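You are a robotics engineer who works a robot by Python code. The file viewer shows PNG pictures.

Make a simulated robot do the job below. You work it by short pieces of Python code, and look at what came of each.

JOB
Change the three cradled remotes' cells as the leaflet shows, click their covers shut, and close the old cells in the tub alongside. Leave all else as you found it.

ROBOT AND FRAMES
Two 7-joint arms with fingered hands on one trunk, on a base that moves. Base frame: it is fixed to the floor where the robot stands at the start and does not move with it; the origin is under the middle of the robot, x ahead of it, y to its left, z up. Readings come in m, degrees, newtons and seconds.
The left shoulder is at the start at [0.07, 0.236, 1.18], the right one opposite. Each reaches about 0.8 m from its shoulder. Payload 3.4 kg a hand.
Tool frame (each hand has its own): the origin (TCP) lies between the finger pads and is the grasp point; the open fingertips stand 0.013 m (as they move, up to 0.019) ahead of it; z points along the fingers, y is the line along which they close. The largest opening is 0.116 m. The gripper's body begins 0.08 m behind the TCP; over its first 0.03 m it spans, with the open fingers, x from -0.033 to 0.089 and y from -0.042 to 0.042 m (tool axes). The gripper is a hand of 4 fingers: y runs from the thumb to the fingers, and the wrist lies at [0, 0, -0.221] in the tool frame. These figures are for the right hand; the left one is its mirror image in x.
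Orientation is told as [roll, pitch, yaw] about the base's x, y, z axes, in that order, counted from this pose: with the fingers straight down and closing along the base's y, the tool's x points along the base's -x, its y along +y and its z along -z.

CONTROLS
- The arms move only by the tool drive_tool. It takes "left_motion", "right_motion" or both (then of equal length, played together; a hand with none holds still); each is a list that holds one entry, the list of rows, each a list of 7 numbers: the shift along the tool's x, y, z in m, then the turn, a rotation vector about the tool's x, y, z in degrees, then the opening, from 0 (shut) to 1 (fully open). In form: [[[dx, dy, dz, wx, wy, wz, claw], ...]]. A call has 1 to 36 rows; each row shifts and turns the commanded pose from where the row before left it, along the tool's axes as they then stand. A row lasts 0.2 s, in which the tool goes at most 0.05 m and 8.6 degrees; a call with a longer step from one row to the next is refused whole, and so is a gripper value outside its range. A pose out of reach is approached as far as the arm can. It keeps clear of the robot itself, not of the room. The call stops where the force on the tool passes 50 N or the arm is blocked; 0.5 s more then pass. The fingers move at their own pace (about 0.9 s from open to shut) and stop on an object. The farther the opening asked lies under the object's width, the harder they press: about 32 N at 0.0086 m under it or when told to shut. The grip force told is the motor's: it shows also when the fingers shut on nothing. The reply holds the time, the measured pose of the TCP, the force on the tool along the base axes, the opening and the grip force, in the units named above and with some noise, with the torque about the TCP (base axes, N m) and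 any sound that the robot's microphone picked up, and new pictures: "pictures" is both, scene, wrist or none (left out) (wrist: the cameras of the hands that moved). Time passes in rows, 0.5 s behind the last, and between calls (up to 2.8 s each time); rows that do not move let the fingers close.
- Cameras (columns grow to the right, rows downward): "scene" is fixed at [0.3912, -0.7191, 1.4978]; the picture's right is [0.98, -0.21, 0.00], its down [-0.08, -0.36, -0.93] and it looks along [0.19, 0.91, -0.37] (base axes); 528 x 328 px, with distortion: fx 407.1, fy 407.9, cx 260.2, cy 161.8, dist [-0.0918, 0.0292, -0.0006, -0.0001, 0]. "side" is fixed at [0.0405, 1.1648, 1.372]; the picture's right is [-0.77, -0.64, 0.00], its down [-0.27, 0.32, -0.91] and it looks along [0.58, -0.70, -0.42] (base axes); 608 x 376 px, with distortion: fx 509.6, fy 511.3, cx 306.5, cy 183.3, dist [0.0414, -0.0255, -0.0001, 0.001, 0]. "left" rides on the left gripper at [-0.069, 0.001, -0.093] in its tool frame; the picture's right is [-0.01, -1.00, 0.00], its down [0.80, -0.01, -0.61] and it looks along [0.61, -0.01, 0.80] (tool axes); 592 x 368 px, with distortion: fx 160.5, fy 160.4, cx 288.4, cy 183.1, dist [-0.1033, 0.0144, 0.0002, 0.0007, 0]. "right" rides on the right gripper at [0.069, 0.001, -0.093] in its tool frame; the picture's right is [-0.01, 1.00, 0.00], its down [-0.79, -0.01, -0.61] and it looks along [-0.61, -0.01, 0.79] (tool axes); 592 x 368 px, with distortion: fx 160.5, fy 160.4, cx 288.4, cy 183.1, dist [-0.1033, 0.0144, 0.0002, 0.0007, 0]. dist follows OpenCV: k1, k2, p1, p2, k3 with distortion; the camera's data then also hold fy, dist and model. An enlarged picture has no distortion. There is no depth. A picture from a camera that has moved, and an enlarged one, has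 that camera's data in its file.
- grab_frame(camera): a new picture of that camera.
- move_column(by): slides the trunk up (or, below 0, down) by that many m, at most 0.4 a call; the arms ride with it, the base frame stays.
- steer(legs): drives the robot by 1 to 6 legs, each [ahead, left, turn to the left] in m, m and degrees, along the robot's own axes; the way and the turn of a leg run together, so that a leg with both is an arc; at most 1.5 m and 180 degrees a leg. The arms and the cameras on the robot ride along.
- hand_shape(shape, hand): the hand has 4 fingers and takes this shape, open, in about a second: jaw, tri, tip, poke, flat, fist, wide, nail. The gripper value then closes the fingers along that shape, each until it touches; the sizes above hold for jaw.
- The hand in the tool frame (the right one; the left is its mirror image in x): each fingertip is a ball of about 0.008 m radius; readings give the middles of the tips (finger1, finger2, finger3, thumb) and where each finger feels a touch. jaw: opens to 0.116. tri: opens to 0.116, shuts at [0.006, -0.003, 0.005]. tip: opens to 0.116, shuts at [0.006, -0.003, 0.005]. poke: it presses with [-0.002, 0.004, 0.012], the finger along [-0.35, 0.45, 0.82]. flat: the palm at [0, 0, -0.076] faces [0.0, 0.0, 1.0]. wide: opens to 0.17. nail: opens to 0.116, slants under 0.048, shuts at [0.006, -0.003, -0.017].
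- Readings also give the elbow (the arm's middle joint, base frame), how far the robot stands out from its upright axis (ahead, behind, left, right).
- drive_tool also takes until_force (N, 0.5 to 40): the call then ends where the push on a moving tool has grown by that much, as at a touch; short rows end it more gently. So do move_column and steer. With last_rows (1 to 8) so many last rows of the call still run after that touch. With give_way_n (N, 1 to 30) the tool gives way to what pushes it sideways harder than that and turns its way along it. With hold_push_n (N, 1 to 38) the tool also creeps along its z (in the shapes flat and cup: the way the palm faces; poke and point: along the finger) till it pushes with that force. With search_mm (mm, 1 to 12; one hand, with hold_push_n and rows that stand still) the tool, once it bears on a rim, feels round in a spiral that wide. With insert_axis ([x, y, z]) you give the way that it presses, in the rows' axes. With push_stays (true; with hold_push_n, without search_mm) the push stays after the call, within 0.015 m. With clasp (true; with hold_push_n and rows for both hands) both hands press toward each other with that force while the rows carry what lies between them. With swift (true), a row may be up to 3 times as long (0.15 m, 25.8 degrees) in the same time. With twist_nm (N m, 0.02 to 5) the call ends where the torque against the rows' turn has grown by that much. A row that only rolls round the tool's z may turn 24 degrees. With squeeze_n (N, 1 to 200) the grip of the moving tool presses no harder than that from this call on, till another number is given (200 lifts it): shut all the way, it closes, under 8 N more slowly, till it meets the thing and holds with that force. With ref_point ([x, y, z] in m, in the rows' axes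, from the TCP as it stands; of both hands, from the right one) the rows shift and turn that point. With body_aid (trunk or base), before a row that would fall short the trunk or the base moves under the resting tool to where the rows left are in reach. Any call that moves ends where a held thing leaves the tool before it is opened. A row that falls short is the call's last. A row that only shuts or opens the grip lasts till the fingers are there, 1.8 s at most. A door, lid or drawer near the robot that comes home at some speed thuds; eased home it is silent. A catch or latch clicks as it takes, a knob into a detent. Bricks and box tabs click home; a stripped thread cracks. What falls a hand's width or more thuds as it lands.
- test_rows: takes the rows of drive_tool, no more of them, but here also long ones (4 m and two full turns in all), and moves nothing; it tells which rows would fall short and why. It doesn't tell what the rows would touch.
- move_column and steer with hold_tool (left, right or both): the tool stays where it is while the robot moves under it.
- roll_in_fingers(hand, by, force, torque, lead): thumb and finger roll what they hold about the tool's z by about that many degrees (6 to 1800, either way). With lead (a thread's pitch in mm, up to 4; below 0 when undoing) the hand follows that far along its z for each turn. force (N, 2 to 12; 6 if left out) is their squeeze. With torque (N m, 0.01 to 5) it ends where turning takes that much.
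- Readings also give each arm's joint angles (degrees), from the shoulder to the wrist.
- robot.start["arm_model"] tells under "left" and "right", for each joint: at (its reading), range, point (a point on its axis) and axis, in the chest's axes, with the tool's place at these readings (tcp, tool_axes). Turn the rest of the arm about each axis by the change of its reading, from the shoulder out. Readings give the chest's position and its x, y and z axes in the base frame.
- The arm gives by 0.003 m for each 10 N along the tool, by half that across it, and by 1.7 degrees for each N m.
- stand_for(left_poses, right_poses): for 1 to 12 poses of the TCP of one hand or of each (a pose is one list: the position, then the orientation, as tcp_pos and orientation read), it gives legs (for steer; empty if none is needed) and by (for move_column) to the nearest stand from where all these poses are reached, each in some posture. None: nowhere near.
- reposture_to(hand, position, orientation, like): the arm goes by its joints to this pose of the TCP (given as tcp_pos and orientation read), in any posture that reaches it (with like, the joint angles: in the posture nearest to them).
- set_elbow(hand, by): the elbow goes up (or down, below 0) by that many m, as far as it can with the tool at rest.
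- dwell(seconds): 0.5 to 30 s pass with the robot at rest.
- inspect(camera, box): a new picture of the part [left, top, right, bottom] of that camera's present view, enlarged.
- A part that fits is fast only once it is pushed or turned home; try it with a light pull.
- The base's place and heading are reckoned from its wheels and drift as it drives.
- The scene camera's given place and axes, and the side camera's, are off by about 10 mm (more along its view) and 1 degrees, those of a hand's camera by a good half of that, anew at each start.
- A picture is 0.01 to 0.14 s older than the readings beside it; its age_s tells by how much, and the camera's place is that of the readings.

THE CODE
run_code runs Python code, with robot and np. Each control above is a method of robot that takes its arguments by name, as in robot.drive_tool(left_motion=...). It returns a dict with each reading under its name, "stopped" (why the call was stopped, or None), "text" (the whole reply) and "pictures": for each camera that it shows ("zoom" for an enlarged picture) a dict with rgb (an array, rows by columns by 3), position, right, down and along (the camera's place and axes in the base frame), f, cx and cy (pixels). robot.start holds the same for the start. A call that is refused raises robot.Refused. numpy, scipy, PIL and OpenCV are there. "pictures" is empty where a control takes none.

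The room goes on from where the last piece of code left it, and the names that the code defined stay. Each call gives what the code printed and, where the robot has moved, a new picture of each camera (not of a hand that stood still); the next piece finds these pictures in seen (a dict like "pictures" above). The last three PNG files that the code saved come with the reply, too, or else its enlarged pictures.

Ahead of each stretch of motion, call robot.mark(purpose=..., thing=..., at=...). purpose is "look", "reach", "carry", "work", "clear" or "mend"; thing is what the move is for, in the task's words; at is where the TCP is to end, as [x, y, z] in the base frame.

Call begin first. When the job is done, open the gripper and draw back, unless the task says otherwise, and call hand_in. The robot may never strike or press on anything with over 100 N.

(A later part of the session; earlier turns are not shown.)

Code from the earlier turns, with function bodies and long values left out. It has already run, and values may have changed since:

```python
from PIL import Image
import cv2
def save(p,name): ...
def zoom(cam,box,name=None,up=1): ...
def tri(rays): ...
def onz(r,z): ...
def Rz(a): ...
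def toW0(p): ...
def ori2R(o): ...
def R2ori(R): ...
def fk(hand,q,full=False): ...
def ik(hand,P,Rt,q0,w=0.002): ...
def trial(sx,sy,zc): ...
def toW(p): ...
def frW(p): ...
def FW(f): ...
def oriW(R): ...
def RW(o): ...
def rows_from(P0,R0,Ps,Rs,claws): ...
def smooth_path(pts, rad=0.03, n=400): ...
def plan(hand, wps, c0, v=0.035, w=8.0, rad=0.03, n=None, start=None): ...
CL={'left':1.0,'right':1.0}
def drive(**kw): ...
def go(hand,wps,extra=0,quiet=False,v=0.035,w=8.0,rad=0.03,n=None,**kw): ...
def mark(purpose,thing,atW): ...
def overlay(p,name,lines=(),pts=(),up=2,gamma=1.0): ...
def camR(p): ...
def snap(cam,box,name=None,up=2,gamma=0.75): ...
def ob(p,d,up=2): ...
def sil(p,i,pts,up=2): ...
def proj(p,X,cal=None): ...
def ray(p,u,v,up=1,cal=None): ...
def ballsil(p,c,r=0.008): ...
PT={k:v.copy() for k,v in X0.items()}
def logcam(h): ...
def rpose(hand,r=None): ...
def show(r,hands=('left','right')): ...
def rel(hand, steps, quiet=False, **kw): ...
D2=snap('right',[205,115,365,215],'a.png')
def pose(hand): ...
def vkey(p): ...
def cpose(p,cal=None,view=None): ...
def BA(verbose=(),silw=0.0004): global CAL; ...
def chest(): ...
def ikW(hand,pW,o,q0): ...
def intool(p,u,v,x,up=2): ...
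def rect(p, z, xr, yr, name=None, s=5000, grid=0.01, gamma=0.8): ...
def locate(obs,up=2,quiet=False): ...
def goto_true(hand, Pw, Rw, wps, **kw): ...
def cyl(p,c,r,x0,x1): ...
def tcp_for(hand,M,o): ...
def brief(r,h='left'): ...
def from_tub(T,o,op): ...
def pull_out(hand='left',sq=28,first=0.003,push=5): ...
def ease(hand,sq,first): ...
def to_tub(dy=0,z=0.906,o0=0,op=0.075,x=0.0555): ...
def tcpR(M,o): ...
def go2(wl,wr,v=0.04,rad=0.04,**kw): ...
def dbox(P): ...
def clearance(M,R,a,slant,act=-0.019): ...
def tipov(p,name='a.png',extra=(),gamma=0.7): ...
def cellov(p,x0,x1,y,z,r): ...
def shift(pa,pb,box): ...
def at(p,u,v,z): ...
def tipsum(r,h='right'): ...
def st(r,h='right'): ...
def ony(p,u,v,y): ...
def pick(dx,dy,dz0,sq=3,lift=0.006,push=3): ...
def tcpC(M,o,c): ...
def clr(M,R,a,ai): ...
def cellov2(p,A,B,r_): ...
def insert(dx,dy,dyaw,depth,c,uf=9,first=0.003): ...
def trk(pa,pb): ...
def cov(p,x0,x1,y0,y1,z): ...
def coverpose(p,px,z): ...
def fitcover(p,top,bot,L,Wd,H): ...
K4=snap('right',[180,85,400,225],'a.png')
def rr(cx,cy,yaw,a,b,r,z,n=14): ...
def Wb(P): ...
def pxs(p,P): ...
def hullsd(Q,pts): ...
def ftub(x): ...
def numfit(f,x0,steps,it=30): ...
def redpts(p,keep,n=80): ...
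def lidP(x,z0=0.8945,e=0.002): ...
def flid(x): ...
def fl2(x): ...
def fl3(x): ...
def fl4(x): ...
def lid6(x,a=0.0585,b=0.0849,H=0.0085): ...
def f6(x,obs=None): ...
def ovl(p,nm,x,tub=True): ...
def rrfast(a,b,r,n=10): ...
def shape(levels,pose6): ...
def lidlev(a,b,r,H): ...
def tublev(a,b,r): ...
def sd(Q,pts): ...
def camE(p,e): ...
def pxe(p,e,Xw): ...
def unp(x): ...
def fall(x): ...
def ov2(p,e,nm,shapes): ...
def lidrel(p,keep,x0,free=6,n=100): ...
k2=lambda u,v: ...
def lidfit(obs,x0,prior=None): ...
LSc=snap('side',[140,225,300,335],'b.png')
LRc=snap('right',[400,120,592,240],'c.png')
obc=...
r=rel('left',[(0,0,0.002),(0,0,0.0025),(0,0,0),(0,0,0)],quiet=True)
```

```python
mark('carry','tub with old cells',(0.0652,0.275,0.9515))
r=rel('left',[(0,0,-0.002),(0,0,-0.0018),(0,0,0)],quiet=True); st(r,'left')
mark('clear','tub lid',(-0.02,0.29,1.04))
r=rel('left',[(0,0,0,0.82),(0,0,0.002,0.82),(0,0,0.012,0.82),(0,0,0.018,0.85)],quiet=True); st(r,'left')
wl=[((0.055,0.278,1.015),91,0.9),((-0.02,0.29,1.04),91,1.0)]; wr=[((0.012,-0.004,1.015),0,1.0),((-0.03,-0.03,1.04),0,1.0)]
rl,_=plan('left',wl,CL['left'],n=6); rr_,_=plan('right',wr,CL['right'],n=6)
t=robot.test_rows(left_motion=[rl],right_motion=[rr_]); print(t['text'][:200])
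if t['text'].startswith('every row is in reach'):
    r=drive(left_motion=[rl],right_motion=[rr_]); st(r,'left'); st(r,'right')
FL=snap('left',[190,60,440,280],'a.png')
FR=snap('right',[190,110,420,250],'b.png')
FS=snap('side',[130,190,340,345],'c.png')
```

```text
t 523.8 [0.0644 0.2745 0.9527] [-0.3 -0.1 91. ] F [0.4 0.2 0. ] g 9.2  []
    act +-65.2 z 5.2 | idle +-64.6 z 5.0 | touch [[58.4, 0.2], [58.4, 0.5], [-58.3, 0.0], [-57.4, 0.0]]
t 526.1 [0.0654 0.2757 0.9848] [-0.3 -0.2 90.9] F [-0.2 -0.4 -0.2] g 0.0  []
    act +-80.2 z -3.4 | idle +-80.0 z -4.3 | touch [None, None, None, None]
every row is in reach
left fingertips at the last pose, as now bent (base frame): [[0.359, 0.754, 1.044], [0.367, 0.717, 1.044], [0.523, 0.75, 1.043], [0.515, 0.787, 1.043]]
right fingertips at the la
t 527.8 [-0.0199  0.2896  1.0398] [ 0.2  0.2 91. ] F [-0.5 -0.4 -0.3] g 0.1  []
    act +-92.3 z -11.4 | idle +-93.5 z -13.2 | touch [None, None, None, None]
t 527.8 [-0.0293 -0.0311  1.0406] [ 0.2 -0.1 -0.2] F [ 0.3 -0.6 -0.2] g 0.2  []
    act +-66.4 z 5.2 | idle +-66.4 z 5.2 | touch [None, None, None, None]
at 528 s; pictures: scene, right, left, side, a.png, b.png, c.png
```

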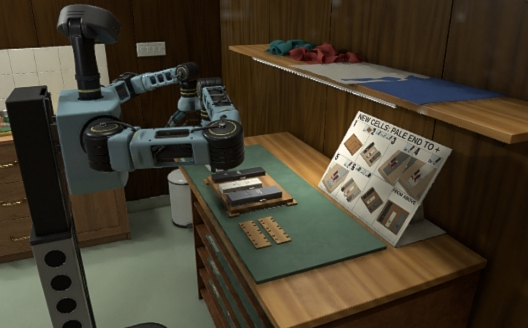

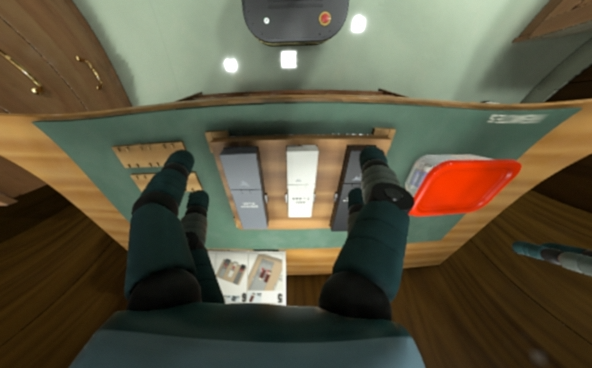

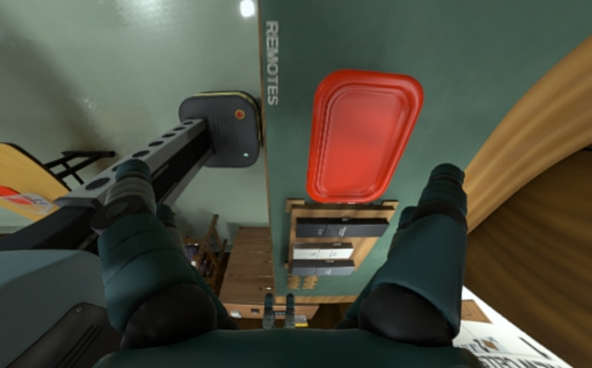

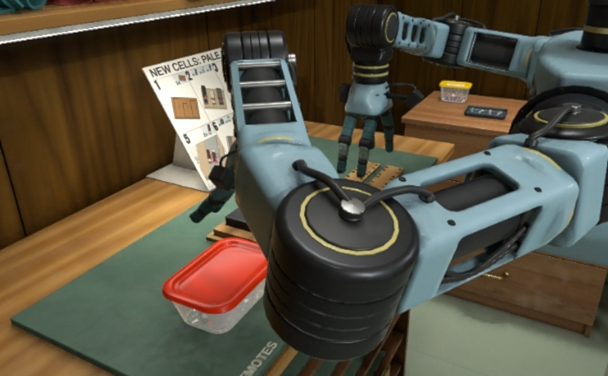

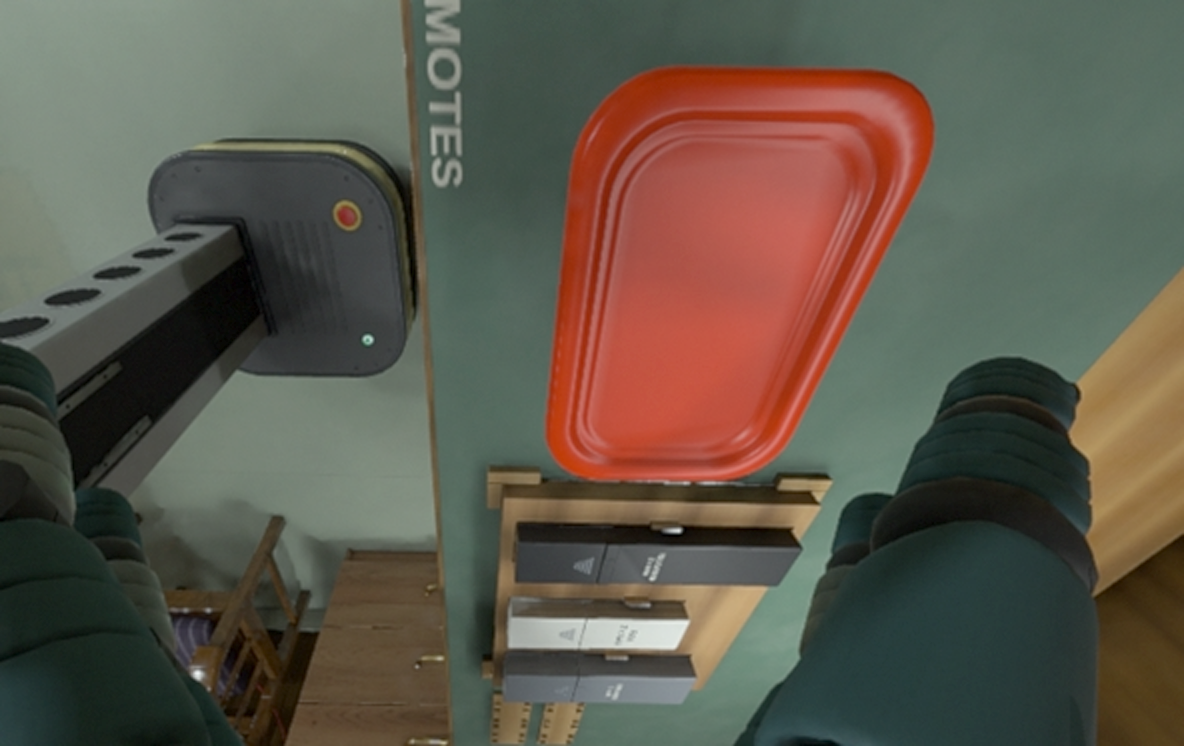

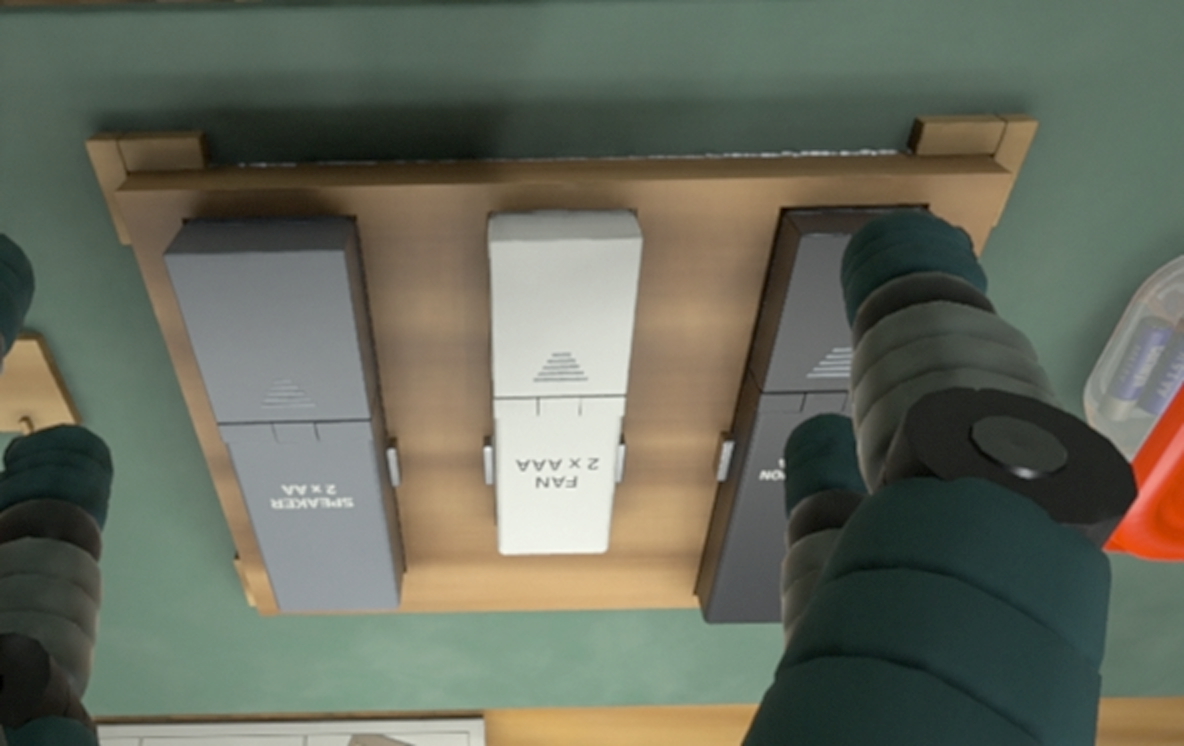

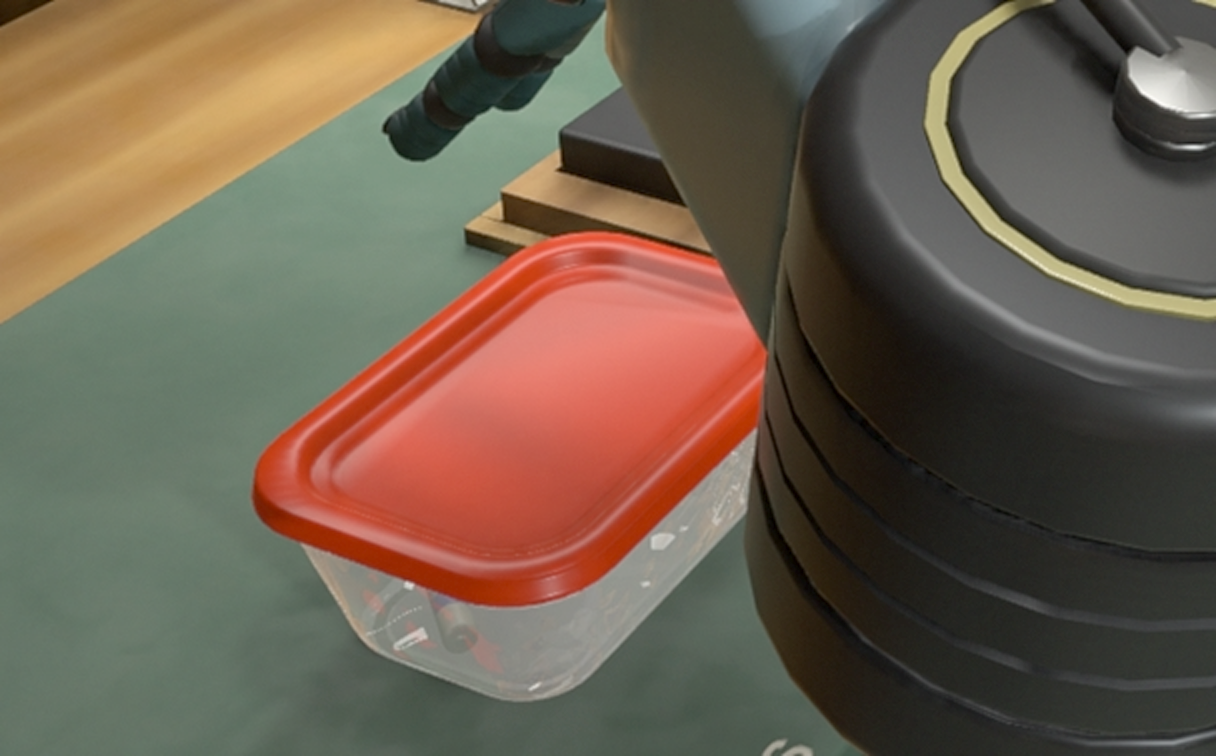

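```python
F1_=snap('scene',[312,105,460,252],'a.png')
now=robot.grab_frame(camera='scene')['pictures']['scene']['rgb']; st0=robot.start['pictures']['scene']['rgb']
Image.fromarray(cv2.resize(np.hstack([st0[100:328,170:470],now[100:328,170:470]]),None,fx=2.2,fy=2.2,interpolation=cv2.INTER_CUBIC)).save('b.png')
F3_=snap('left',[285,212,365,280],'c.png',gamma=0.6)
```

```text
at 528 s; pictures: a.png, b.png, c.png
```

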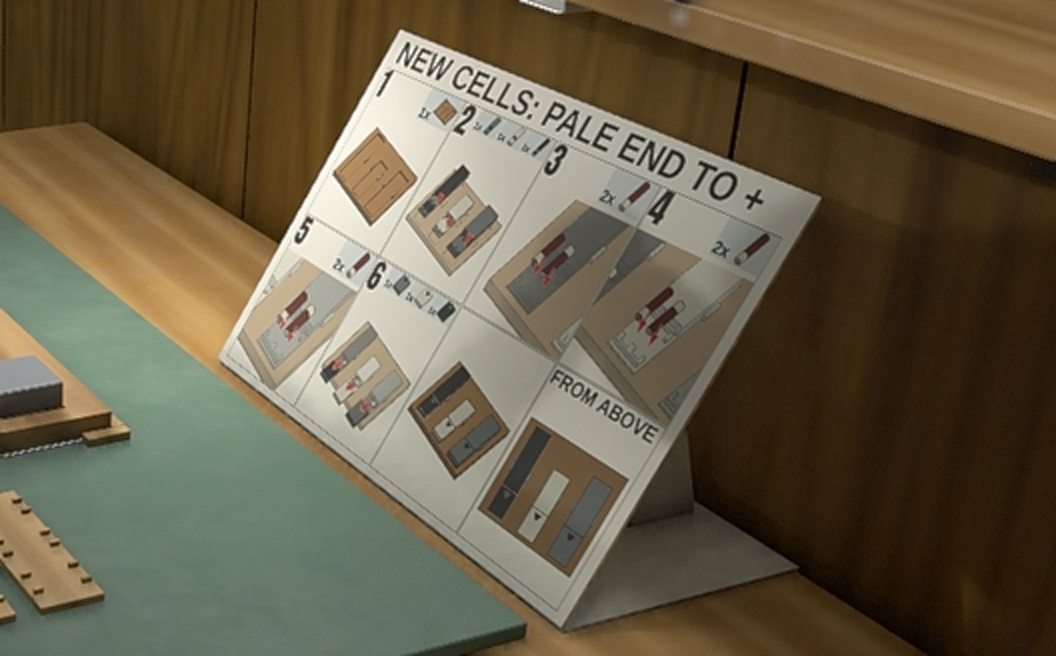

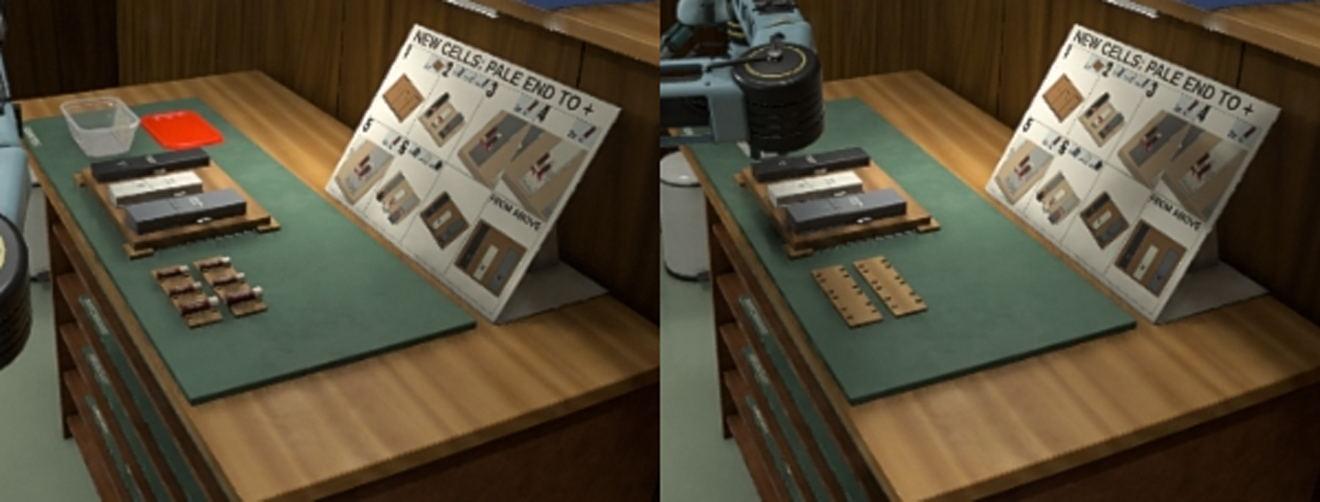

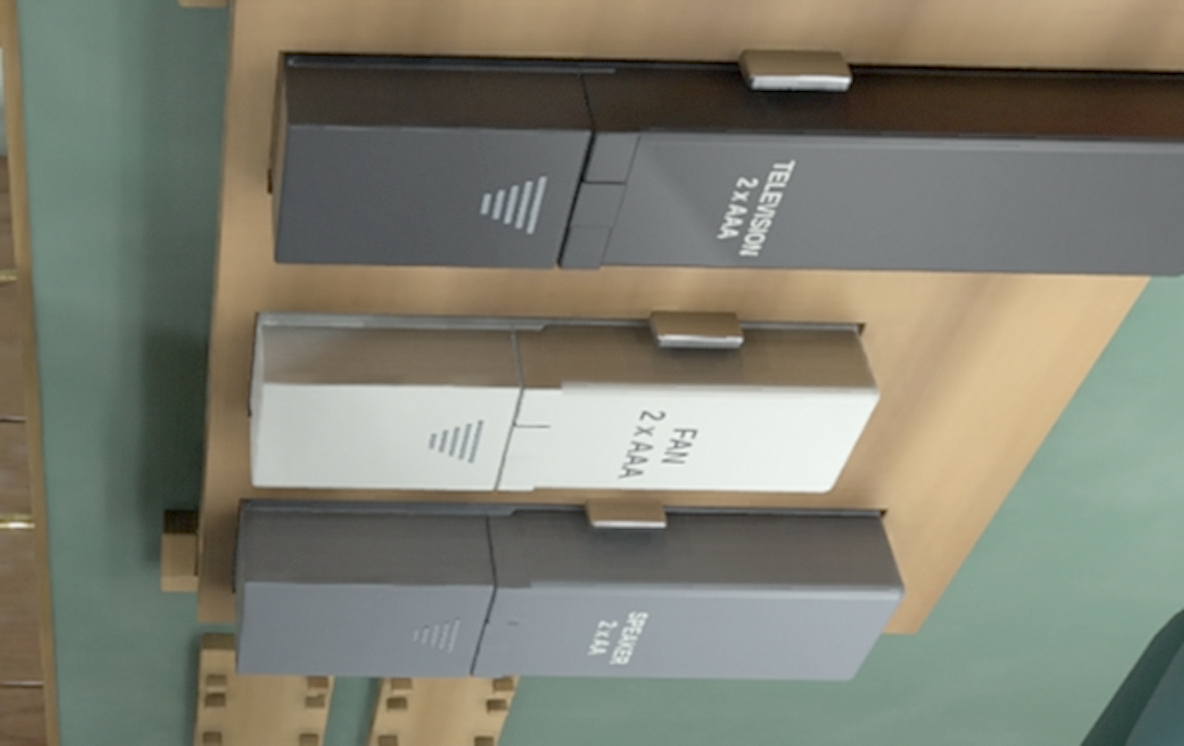

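```python
G1=snap('right',[325,135,375,200],'a.png',gamma=0.6)
for nm,p,uv in (('tv_nl',K4,(1137,246)),('tv_nr',K4,(904,249)),('fan_nl',K4,(656,252)),('fan_nr',K4,(417,256)),('sp_nl',K4,(184,264))):
    q=toW(PT[nm]); print(nm,((np.array(at(p,*uv,q[2]))-q)*1e3).round(1))
overlay(D2,'b.png',gamma=0.6)
G2=snap('left',[308,215,338,240],'c.png',gamma=0.5)
```

```text
tv_nl [-0.2 -0.4  0. ]
tv_nr [-0.2  0.3  0. ]
fan_nl [-0.1  0.2  0. ]
fan_nr [-0.   0.1 -0. ]
sp_nl [-0.2  0.5 -0. ]
at 528 s; pictures: a.png, b.png, c.png
```

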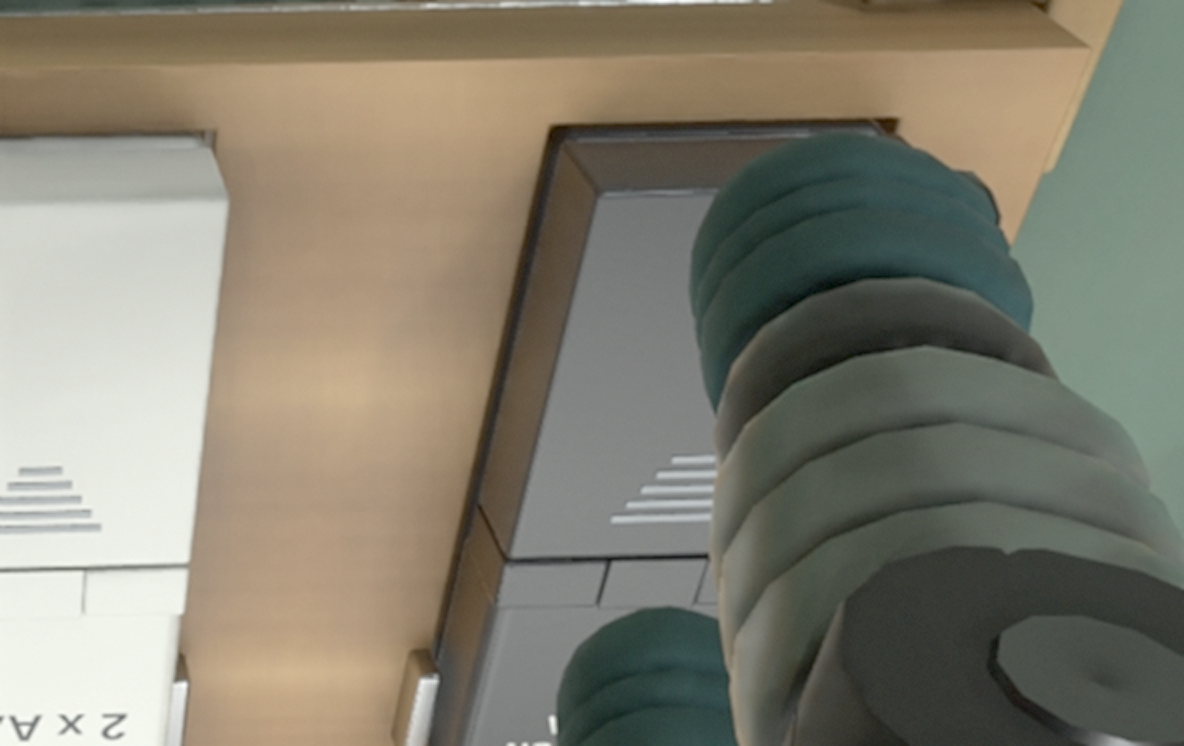

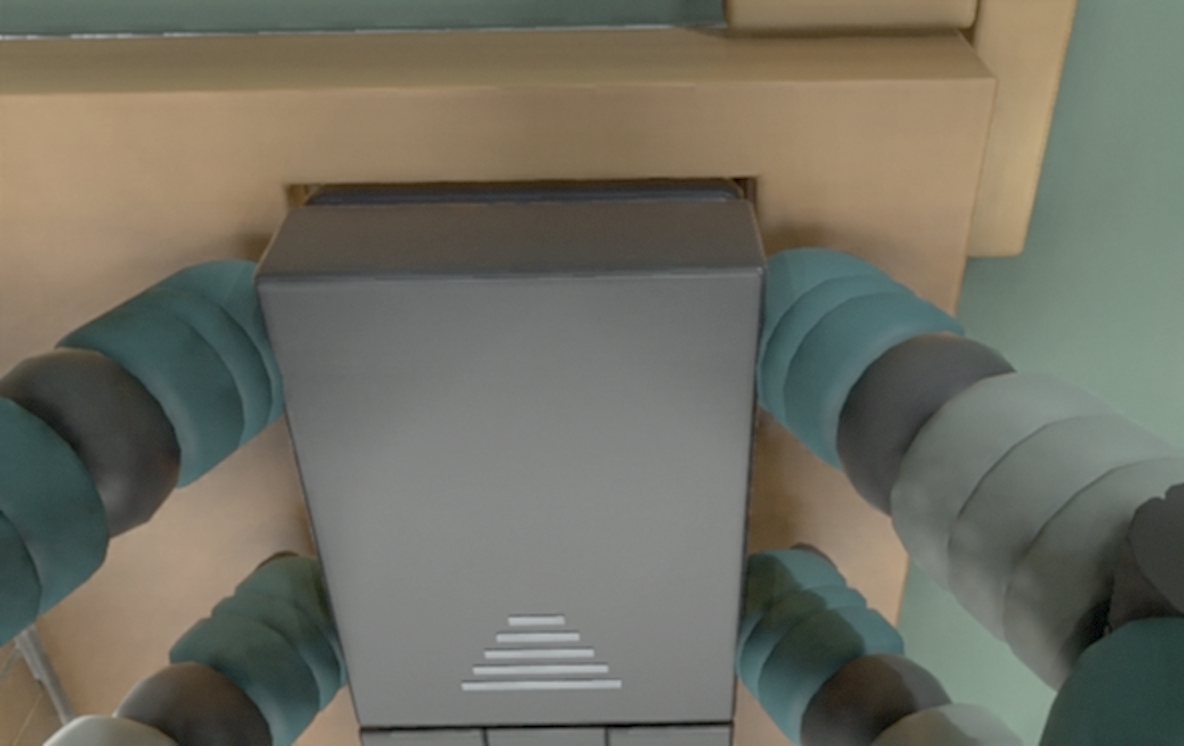

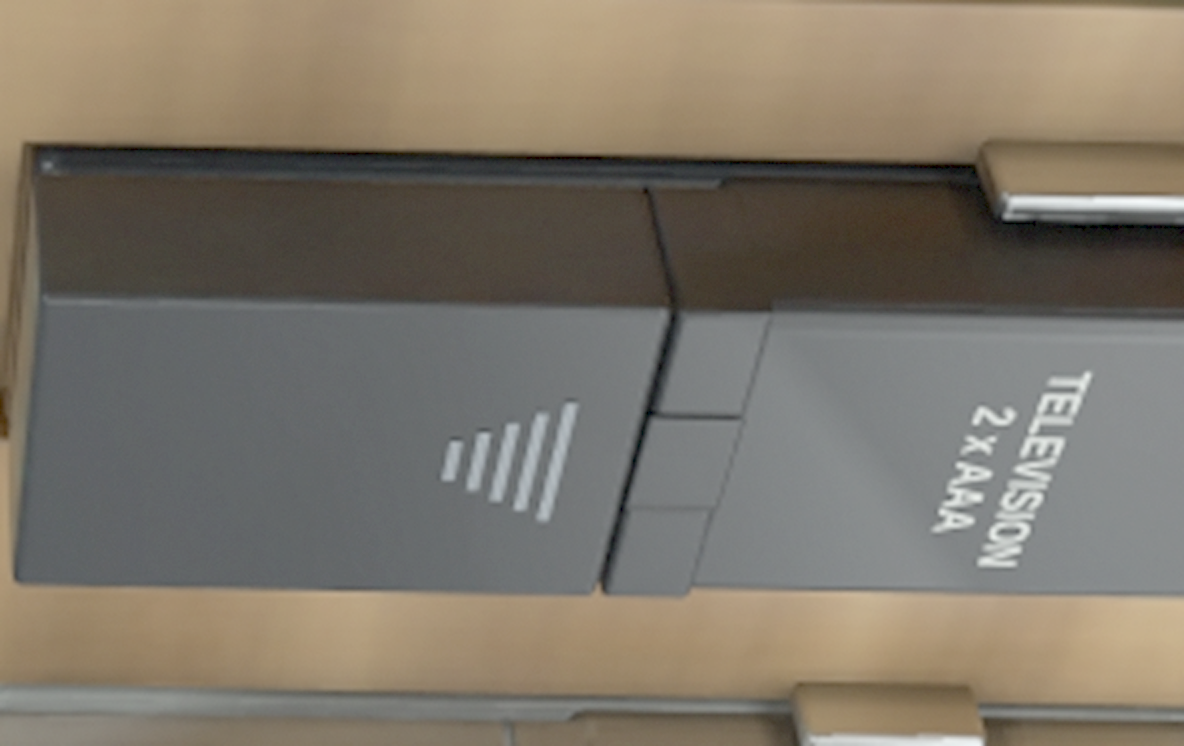

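Request:
hand_in()

```text
Handed in.
```

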